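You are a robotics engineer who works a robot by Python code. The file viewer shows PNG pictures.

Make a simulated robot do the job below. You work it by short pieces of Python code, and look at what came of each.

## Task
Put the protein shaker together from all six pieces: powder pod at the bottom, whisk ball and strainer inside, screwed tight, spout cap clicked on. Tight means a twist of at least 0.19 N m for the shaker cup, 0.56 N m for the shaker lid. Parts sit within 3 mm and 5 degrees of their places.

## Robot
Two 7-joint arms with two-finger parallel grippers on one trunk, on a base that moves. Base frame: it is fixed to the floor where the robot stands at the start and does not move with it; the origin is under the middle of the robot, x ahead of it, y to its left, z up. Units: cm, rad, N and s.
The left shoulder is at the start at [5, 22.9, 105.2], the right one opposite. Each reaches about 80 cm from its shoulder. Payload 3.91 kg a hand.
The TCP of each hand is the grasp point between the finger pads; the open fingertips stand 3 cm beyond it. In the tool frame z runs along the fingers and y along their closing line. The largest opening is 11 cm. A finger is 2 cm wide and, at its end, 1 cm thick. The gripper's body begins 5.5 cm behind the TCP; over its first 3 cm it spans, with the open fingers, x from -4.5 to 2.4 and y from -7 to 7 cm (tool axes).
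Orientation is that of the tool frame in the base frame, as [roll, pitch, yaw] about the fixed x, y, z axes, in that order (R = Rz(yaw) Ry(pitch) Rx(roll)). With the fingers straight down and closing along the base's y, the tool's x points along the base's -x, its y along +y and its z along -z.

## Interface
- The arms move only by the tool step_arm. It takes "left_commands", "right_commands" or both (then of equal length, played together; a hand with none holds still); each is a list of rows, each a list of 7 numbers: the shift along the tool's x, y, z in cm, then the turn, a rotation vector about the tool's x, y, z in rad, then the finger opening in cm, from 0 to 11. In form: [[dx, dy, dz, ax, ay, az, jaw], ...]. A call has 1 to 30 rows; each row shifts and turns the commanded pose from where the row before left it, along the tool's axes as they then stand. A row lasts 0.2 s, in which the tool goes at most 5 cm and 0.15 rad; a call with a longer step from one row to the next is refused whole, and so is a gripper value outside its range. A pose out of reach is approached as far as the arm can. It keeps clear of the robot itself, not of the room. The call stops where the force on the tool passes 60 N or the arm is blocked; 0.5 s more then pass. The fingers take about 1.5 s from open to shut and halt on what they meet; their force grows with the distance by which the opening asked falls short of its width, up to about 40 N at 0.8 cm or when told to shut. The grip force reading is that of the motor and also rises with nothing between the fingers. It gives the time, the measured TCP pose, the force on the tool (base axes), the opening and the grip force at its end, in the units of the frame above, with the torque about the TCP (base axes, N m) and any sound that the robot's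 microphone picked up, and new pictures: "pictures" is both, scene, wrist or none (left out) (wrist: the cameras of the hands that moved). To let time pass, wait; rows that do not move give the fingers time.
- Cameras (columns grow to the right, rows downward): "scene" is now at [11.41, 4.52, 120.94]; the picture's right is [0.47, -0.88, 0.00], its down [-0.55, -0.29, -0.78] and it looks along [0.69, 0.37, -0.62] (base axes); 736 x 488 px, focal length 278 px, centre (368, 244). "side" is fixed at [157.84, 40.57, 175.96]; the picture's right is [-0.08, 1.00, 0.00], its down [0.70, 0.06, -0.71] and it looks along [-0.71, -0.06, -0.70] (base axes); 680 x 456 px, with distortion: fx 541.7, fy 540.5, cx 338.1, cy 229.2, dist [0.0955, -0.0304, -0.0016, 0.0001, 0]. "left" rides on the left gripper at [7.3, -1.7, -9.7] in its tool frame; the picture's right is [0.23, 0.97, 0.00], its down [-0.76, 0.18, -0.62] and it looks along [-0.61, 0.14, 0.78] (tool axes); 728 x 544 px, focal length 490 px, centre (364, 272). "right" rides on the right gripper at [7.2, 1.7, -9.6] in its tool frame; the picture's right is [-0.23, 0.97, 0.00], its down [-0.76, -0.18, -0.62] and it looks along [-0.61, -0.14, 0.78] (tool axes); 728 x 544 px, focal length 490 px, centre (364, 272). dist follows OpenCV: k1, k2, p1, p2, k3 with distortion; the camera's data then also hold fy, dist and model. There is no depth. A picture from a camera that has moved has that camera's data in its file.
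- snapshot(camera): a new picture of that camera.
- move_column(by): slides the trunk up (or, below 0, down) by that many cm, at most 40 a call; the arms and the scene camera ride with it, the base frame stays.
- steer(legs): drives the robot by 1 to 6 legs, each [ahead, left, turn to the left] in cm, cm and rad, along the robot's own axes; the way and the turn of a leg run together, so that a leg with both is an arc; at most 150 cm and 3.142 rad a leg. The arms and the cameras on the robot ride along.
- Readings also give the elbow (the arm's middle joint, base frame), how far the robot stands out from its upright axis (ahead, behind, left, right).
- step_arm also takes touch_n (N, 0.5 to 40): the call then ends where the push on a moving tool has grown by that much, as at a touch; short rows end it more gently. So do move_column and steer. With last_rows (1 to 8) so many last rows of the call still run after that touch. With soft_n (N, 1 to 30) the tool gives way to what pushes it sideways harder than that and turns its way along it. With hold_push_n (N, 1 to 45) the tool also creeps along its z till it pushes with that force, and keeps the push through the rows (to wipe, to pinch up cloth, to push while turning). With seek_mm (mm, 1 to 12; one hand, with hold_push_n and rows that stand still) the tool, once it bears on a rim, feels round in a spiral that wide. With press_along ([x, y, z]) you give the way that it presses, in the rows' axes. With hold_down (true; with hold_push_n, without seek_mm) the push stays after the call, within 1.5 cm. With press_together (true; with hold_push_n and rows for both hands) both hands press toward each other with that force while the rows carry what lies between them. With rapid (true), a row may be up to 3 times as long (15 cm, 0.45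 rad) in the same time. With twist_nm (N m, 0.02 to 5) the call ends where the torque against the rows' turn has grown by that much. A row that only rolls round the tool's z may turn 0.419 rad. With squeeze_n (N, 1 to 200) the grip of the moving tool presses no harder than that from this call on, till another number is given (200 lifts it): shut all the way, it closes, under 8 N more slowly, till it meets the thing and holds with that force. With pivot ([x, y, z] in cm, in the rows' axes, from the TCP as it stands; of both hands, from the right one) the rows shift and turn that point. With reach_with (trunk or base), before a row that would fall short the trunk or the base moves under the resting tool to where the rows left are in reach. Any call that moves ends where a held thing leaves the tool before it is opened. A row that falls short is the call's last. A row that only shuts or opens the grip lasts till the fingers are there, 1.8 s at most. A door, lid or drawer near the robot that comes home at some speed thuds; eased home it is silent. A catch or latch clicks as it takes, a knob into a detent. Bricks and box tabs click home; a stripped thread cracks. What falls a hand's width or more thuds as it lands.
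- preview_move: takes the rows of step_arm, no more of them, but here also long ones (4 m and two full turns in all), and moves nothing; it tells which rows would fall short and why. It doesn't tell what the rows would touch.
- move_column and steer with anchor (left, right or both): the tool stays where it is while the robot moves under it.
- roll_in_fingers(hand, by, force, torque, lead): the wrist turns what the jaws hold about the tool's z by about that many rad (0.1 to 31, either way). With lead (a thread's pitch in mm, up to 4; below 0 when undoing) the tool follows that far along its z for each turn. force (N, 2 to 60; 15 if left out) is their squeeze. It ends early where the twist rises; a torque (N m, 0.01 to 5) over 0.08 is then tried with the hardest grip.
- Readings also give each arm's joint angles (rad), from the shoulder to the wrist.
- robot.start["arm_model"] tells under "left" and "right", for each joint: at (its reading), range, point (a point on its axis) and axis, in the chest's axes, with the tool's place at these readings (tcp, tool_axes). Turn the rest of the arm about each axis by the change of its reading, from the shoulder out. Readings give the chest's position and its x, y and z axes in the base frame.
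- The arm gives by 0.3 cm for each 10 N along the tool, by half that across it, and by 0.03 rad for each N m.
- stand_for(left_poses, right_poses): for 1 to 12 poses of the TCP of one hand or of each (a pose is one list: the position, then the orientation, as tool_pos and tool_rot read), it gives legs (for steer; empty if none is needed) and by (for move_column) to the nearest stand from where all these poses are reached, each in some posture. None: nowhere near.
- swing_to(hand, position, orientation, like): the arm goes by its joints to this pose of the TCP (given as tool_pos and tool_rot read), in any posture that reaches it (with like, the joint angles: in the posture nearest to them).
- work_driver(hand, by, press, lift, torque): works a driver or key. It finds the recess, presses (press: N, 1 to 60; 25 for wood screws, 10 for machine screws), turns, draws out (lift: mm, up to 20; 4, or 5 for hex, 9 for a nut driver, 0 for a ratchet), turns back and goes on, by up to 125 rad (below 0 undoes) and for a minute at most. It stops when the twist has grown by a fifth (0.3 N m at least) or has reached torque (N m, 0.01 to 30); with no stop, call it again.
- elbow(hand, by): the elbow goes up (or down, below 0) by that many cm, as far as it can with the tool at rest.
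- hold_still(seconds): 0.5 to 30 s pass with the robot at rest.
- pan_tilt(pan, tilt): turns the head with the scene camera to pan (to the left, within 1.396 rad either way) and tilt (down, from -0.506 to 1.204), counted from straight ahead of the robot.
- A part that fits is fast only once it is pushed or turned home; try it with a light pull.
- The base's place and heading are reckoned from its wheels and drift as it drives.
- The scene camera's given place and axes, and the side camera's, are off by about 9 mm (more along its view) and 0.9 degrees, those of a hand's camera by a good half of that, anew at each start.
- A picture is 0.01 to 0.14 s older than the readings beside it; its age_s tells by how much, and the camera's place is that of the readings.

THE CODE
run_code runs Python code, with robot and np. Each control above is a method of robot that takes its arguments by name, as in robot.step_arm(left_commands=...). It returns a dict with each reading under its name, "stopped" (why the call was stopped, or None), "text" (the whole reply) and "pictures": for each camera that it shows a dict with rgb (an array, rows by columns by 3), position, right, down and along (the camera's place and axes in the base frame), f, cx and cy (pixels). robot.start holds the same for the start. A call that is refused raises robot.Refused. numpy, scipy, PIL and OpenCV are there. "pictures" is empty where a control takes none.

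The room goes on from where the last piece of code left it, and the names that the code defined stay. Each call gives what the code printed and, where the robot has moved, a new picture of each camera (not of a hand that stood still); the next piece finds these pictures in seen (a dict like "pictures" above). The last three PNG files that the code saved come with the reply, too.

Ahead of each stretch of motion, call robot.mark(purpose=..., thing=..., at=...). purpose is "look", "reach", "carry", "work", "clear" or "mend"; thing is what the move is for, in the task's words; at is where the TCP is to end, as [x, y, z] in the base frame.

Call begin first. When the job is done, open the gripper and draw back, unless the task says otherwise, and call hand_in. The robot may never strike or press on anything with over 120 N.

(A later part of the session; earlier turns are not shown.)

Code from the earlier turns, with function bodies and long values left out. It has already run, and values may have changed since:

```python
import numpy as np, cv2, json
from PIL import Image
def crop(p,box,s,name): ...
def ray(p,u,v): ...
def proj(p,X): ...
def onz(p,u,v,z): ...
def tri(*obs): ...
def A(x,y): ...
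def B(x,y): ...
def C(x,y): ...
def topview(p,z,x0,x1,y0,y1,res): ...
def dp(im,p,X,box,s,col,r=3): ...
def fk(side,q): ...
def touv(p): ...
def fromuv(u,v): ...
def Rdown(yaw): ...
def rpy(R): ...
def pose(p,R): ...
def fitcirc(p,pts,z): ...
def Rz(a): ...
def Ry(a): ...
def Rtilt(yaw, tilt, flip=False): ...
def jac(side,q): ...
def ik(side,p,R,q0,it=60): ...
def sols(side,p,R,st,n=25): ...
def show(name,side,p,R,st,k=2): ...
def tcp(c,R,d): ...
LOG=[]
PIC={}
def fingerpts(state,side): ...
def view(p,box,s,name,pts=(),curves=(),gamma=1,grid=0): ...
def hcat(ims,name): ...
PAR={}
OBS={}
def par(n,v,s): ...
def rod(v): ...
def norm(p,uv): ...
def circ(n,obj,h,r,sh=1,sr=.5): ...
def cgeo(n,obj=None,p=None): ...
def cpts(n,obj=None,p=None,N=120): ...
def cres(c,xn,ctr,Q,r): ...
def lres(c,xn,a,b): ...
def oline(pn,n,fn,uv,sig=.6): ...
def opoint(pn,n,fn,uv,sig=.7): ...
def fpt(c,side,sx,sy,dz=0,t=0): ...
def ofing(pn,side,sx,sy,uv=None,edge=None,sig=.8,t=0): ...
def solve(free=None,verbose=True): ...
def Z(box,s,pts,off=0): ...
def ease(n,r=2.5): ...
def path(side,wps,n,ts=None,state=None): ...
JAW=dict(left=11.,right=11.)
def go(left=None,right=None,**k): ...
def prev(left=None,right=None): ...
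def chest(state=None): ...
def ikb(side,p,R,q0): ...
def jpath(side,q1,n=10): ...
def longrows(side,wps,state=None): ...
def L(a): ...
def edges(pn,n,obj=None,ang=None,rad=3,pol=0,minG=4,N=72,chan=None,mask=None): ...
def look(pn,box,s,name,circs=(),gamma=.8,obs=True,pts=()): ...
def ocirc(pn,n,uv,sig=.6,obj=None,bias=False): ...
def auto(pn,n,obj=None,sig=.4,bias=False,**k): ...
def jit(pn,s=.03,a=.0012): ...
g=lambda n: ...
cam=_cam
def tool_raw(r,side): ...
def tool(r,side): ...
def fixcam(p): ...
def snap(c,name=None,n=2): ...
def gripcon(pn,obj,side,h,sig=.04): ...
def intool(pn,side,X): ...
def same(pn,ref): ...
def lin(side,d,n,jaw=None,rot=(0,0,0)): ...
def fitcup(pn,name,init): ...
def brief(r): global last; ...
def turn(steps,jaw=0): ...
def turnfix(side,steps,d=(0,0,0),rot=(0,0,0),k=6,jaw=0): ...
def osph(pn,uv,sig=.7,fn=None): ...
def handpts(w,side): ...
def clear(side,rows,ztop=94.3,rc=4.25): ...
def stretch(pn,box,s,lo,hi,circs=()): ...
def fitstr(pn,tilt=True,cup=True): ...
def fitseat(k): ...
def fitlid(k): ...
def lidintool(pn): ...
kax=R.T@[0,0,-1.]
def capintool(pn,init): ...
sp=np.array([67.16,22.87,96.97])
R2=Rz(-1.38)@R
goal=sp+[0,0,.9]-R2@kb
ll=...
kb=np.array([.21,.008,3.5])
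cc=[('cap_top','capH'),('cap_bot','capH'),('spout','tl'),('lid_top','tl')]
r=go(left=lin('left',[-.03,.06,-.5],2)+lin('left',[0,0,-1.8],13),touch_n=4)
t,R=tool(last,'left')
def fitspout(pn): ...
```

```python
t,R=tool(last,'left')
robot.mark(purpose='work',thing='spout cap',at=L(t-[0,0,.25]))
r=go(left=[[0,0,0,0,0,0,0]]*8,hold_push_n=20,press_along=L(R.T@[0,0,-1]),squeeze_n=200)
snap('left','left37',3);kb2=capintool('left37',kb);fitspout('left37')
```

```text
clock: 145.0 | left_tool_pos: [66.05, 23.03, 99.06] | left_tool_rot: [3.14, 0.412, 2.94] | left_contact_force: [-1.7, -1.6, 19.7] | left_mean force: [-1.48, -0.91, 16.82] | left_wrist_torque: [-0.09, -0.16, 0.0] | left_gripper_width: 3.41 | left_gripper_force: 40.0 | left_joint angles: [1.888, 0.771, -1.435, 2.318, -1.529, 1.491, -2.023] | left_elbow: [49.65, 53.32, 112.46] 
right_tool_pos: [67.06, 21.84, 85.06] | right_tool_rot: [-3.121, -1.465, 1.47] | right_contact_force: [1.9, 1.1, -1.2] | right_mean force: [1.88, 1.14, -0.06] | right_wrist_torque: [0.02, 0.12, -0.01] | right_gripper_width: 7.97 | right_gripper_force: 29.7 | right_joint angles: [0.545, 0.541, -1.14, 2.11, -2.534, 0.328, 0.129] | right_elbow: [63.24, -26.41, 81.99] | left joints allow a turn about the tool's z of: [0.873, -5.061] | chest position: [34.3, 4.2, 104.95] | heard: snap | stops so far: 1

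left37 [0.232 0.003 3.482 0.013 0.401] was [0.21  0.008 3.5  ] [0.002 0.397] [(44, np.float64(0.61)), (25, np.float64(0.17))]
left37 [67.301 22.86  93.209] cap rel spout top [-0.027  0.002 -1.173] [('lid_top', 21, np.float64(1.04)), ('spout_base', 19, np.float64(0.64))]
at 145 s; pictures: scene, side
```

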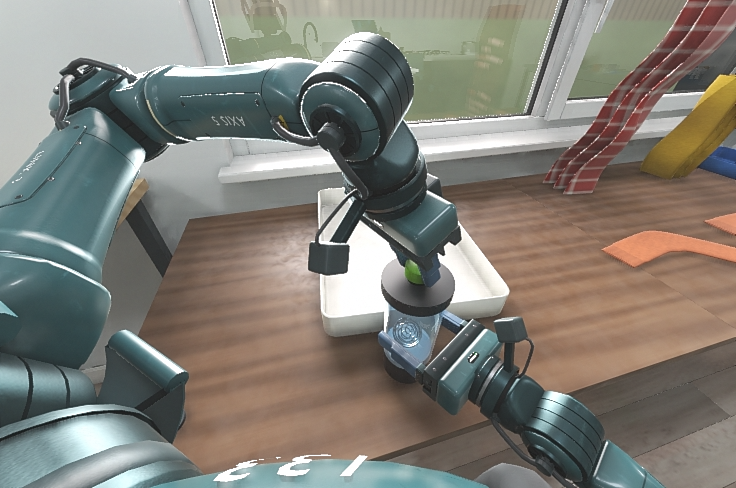

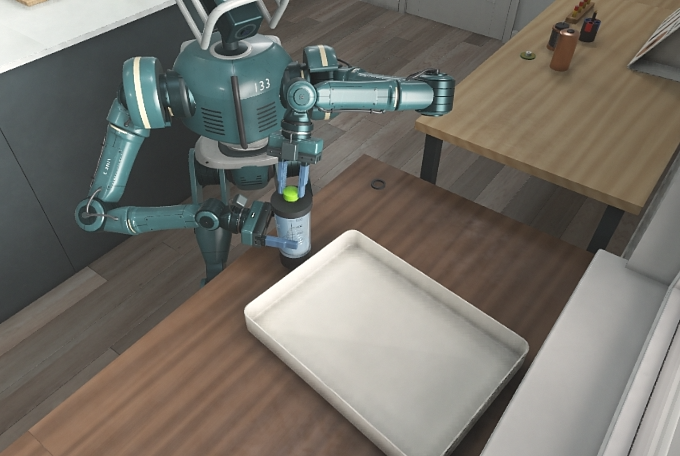

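```python
still=[[0,0,0,0,0,0,0]]*2
r=go(left=lin('left',[0,0,.15],1)+still)
for i in range(3):
    fz=r['left_contact_force'][2]
    if fz<-2.2:break
    r=go(left=lin('left',[0,0,max(fz+3,1.5)*.026],2)+still)
snap('left','left38',3);fitspout('left38')
```

```text
clock: 145.8 | left_tool_pos: [66.09, 22.98, 99.07] | left_tool_rot: [3.139, 0.409, 2.941] | left_contact_force: [-3.0, -0.4, 16.5] | left_mean force: [-1.81, 0.16, 16.87] | left_wrist_torque: [-0.08, -0.14, -0.02] | left_gripper_width: 3.41 | left_gripper_force: 39.1 | left_joint angles: [1.887, 0.768, -1.433, 2.314, -1.527, 1.494, -2.023] | left_elbow: [49.41, 53.09, 112.52] 
right_tool_pos: [67.07, 21.82, 85.06] | right_tool_rot: [-3.102, -1.469, 1.452] | right_contact_force: [2.9, 0.7, -0.1] | right_mean force: [2.66, 0.78, -0.29] | right_wrist_torque: [0.04, 0.16, -0.04] | right_gripper_width: 7.97 | right_gripper_force: 29.8 | right_joint angles: [0.545, 0.543, -1.138, 2.11, -2.534, 0.326, 0.131] | right_elbow: [63.22, -26.59, 81.92] | left joints allow a turn about the tool's z of: [0.873, -5.061] | chest position: [34.31, 4.21, 104.95] | stops so far: 1

clock: 146.7 | left_tool_pos: [66.19, 23.0, 99.11] | left_tool_rot: [3.141, 0.4, 2.942] | left_contact_force: [-1.9, -1.2, 6.2] | left_mean force: [-1.78, -0.57, 6.16] | left_wrist_torque: [-0.09, -0.15, 0.0] | left_gripper_width: 3.41 | left_gripper_force: 39.6 | left_joint angles: [1.888, 0.766, -1.433, 2.307, -1.518, 1.497, -2.028] | left_elbow: [49.73, 52.72, 112.52] 
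right_tool_pos: [67.08, 21.84, 85.08] | right_tool_rot: [-3.091, -1.466, 1.442] | right_contact_force: [2.6, 0.5, -0.9] | right_mean force: [2.03, 0.16, -0.1] | right_wrist_torque: [0.01, 0.2, -0.08] | right_gripper_width: 7.97 | right_gripper_force: 30.4 | right_joint angles: [0.545, 0.541, -1.138, 2.114, -2.534, 0.332, 0.133] | right_elbow: [63.22, -26.59, 81.92] | left joints allow a turn about the tool's z of: [0.873, -5.061] | chest position: [34.35, 4.23, 104.94] | stops so far: 1

clock: 147.6 | left_tool_pos: [66.18, 22.99, 99.11] | left_tool_rot: [3.14, 0.398, 2.942] | left_contact_force: [-2.1, -0.3, 2.1] | left_mean force: [-1.49, -0.44, 1.7] | left_wrist_torque: [-0.1, -0.13, 0.0] | left_gripper_width: 3.41 | left_gripper_force: 39.3 | left_joint angles: [1.888, 0.763, -1.431, 2.306, -1.517, 1.501, -2.026] | left_elbow: [49.89, 52.93, 112.69] 
right_tool_pos: [67.07, 21.83, 85.08] | right_tool_rot: [-3.099, -1.466, 1.451] | right_contact_force: [1.9, -0.5, 0.0] | right_mean force: [1.44, -0.23, 0.08] | right_wrist_torque: [0.0, 0.15, -0.05] | right_gripper_width: 7.97 | right_gripper_force: 30.4 | right_joint angles: [0.543, 0.543, -1.138, 2.114, -2.534, 0.33, 0.131] | right_elbow: [63.22, -26.59, 81.92] | left joints allow a turn about the tool's z of: [0.873, -5.061] | chest position: [34.4, 4.4, 104.96] | stops so far: 1

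clock: 148.5 | left_tool_pos: [66.06, 23.11, 99.04] | left_tool_rot: [3.141, 0.399, 2.942] | left_contact_force: [-0.4, -0.6, -2.3] | left_mean force: [-0.28, -1.57, -2.21] | left_wrist_torque: [-0.11, -0.04, 0.01] | left_gripper_width: 3.41 | left_gripper_force: 39.5 | left_joint angles: [1.888, 0.764, -1.429, 2.304, -1.511, 1.503, -2.03] | left_elbow: [49.89, 52.93, 112.69] 
right_tool_pos: [67.11, 21.9, 85.13] | right_tool_rot: [-3.102, -1.465, 1.454] | right_contact_force: [0.1, 1.3, 0.0] | right_mean force: [0.43, 1.2, 0.12] | right_wrist_torque: [-0.06, 0.18, -0.01] | right_gripper_width: 7.97 | right_gripper_force: 30.2 | right_joint angles: [0.545, 0.541, -1.136, 2.114, -2.536, 0.335, 0.133] | right_elbow: [63.35, -26.43, 82.1] | left joints allow a turn about the tool's z of: [0.873, -5.061] | chest position: [34.41, 4.41, 104.96] | stops so far: 1

left38 [67.291 22.909 93.287] cap rel spout top [-0.052  0.008 -1.164] [('lid_top', 21, np.float64(0.91)), ('spout_base', 22, np.float64(0.47))]
at 149 s; pictures: scene, side
```

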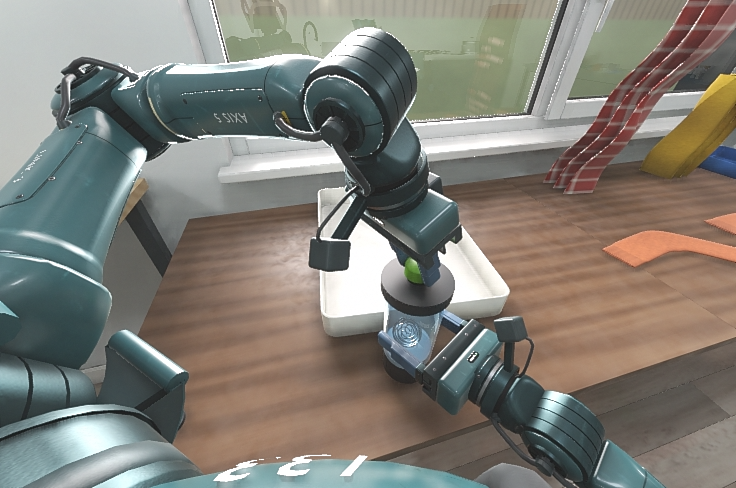

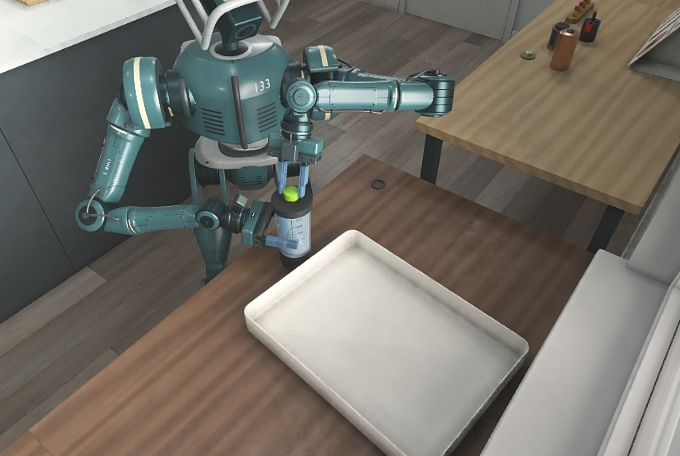

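```python
tl_,Rl_=tool(last,'left');tr_,Rr_=tool(last,'right');cA=np.array([67.2,22.87])
robot.mark(purpose='clear',thing='protein shaker',at=[62,43,103])
JAW['left']=6;JAW['right']=11
ll=[[0,0,0,0,0,0,6]]*2+path('left',[(tl_+[-.6,.3,3.8],Rl_,6.5),([62,43,103],Rz(.4)@Rl_,11)],10,ts=[.22,1])
rr=[[0,0,0,0,0,0,0],[0,0,0,0,0,0,11]]+path('right',[(tr_-Rr_[:,2]*8,Rr_,11),([69,3,90],Rr_,11)],10,ts=[.45,1])
clear('left',ll,94.95,4.75);clear('right',rr,97.4);prev(ll,rr)
r=go(ll,rr)
for c in ('scene','right','side','left'):snap(c,c+'39',3)
jit('scene39',.06,.001)
par('capF',[67.15,22.87,95.8],.3);par('cupF',[67.15,22.88,79.53],.3)
cc=[('cap_top','capF'),('lid_top','lidF'),('lid_bot','lidF'),('cup_bot','cupF'),('pod_bot','pod3')]
hcat([look('scene39',(370,240,470,390),7,None,cc),look('side39',(258,170,325,275),10,None,cc)],'a.png')
Image.fromarray(np.dstack([g('side1'),g('side39'),g('side39')]).astype(np.uint8)).resize((1360,912)).save('b.png')
print([l for s_ in LOG for l in s_['text'].split('\n') if 'heard' in l])
```

```text
left max step 4.40 cm 0.063 rad
right max step 2.76 cm 0.000 rad
left cup/tray/table
 [[ 1.1  1.1  2.1  4.   4.9  4.9  4.9  4.9  4.9  4.9  7.5  9. ]
 [15.4 15.4 16.3 18.3 19.2 19.2 19.2 19.2 19.1 19.1 19.1 19.1]
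 [21.1 21.1 22.  24.  24.9 24.9 24.9 24.9 24.8 24.8 24.8 24.8]]
right cup/tray/table
 [[-0.3  1.2  1.2  1.1  1.6  2.9  4.4  6.1  8.  10.  11.7 12.5]
 [ 3.2  3.2  3.2  3.4  5.2  6.7  8.5 10.2 11.7 13.2 14.3 14.8]
 [ 6.3  6.3  6.3  6.4  6.7  7.   7.3  8.   8.8  9.8 10.7 11.1]]
every row is in reach
clock: 152.4 | left_tool_pos: [62.08, 43.07, 103.13] | left_tool_rot: [3.139, 0.394, -2.946] | left_contact_force: [0.8, -0.6, 0.4] | left_wrist_torque: [-0.01, 0.0, -0.06] | left_gripper_width: 10.79 | left_gripper_force: 0.0 | left_joint angles: [1.936, 1.349, -1.347, 2.243, -1.438, 1.705, -2.297] | left_elbow: [33.27, 58.76, 108.57] 
right_tool_pos: [68.94, 3.02, 89.94] | right_tool_rot: [-3.123, -1.469, 1.472] | right_contact_force: [0.6, 0.2, 0.4] | right_wrist_torque: [0.04, 0.02, 0.0] | right_gripper_width: 11.0 | right_gripper_force: 0.1 | right_joint angles: [1.278, 1.353, -1.836, 2.395, -2.503, -0.234, 0.447] | right_elbow: [60.73, -43.06, 101.91] | left joints allow a turn about the tool's z of: [0.698, -5.236] | right joints allow a turn about the tool's z of: [2.967, -3.665] | chest position: [34.29, 4.45, 104.94] | stops so far: 1

['heard: thud', 'heard: snap']
at 152 s; pictures: scene, right, left, side, a.png, b.png
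```

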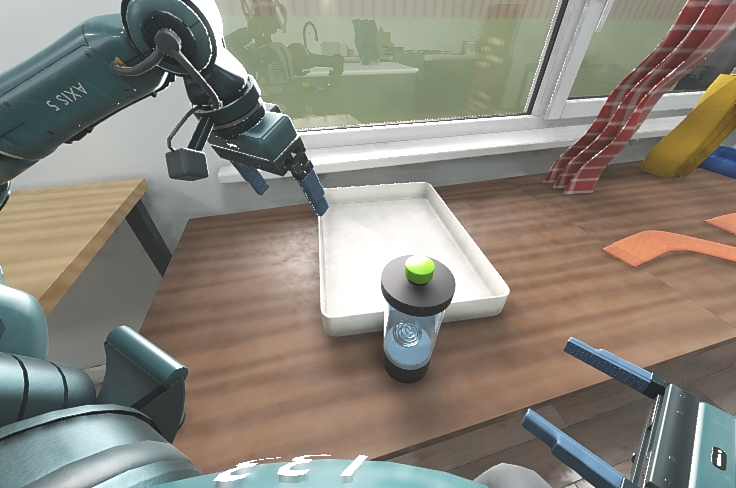

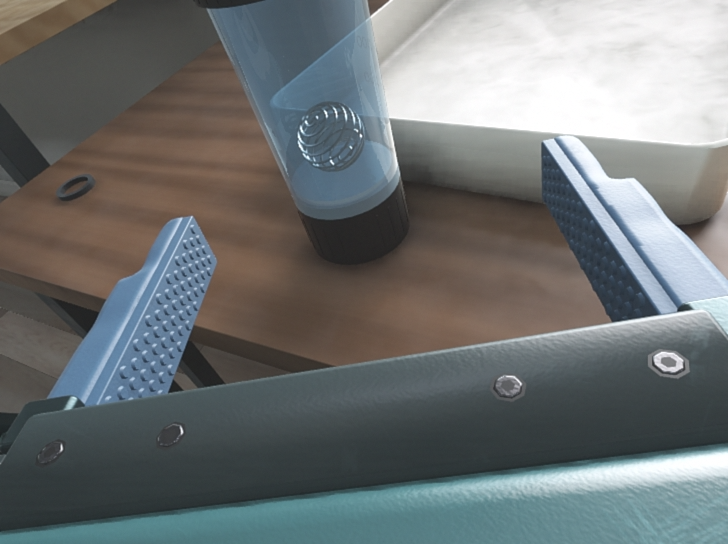

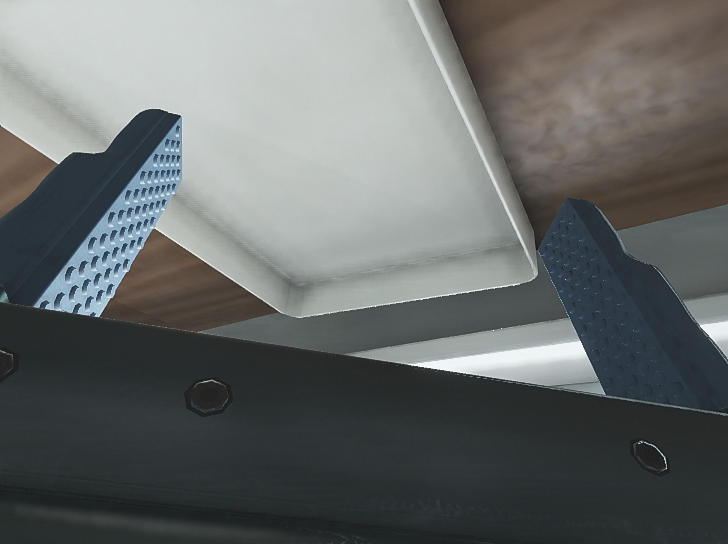

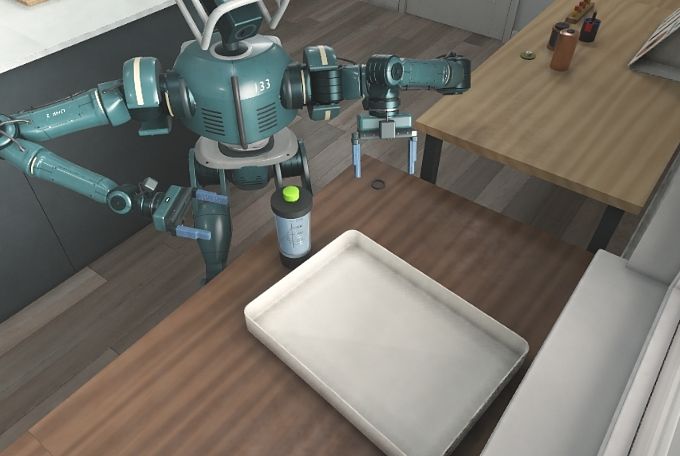

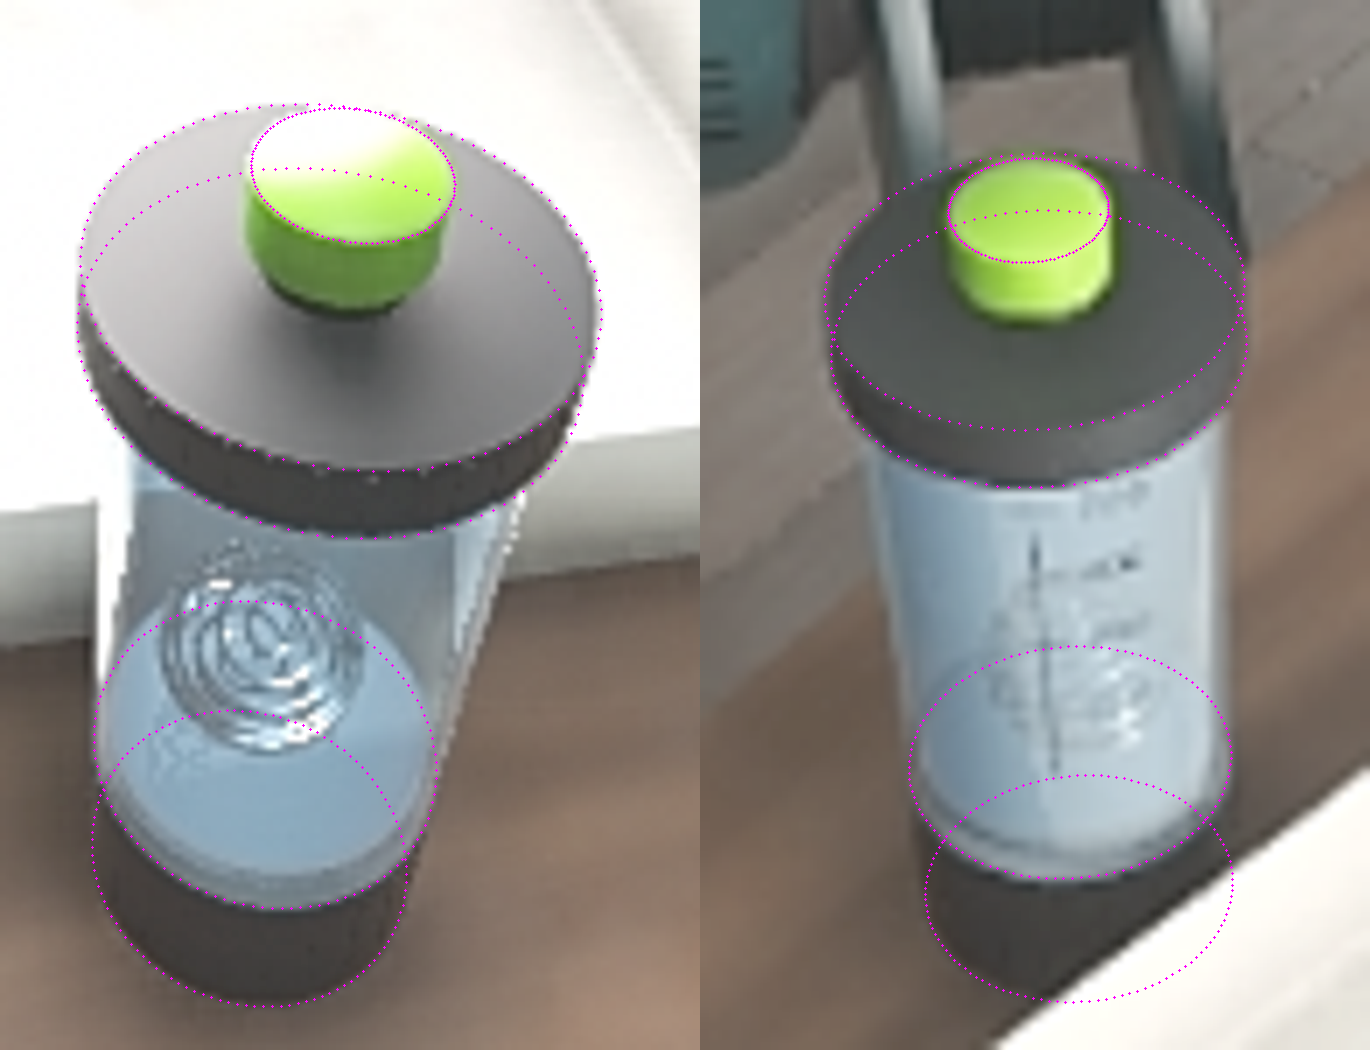

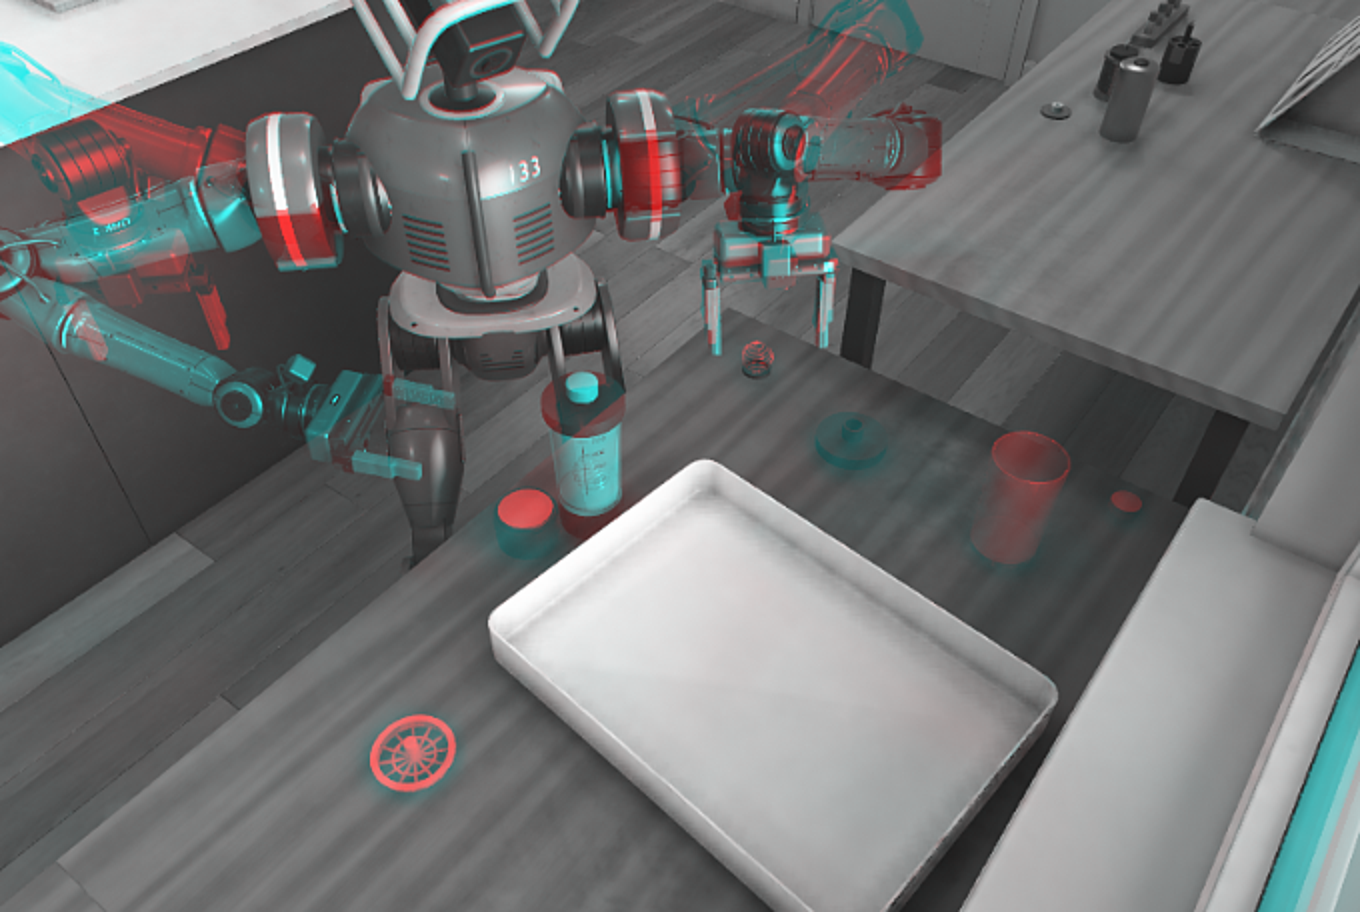

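Request:
hand_in()

```text
Handed in.
```

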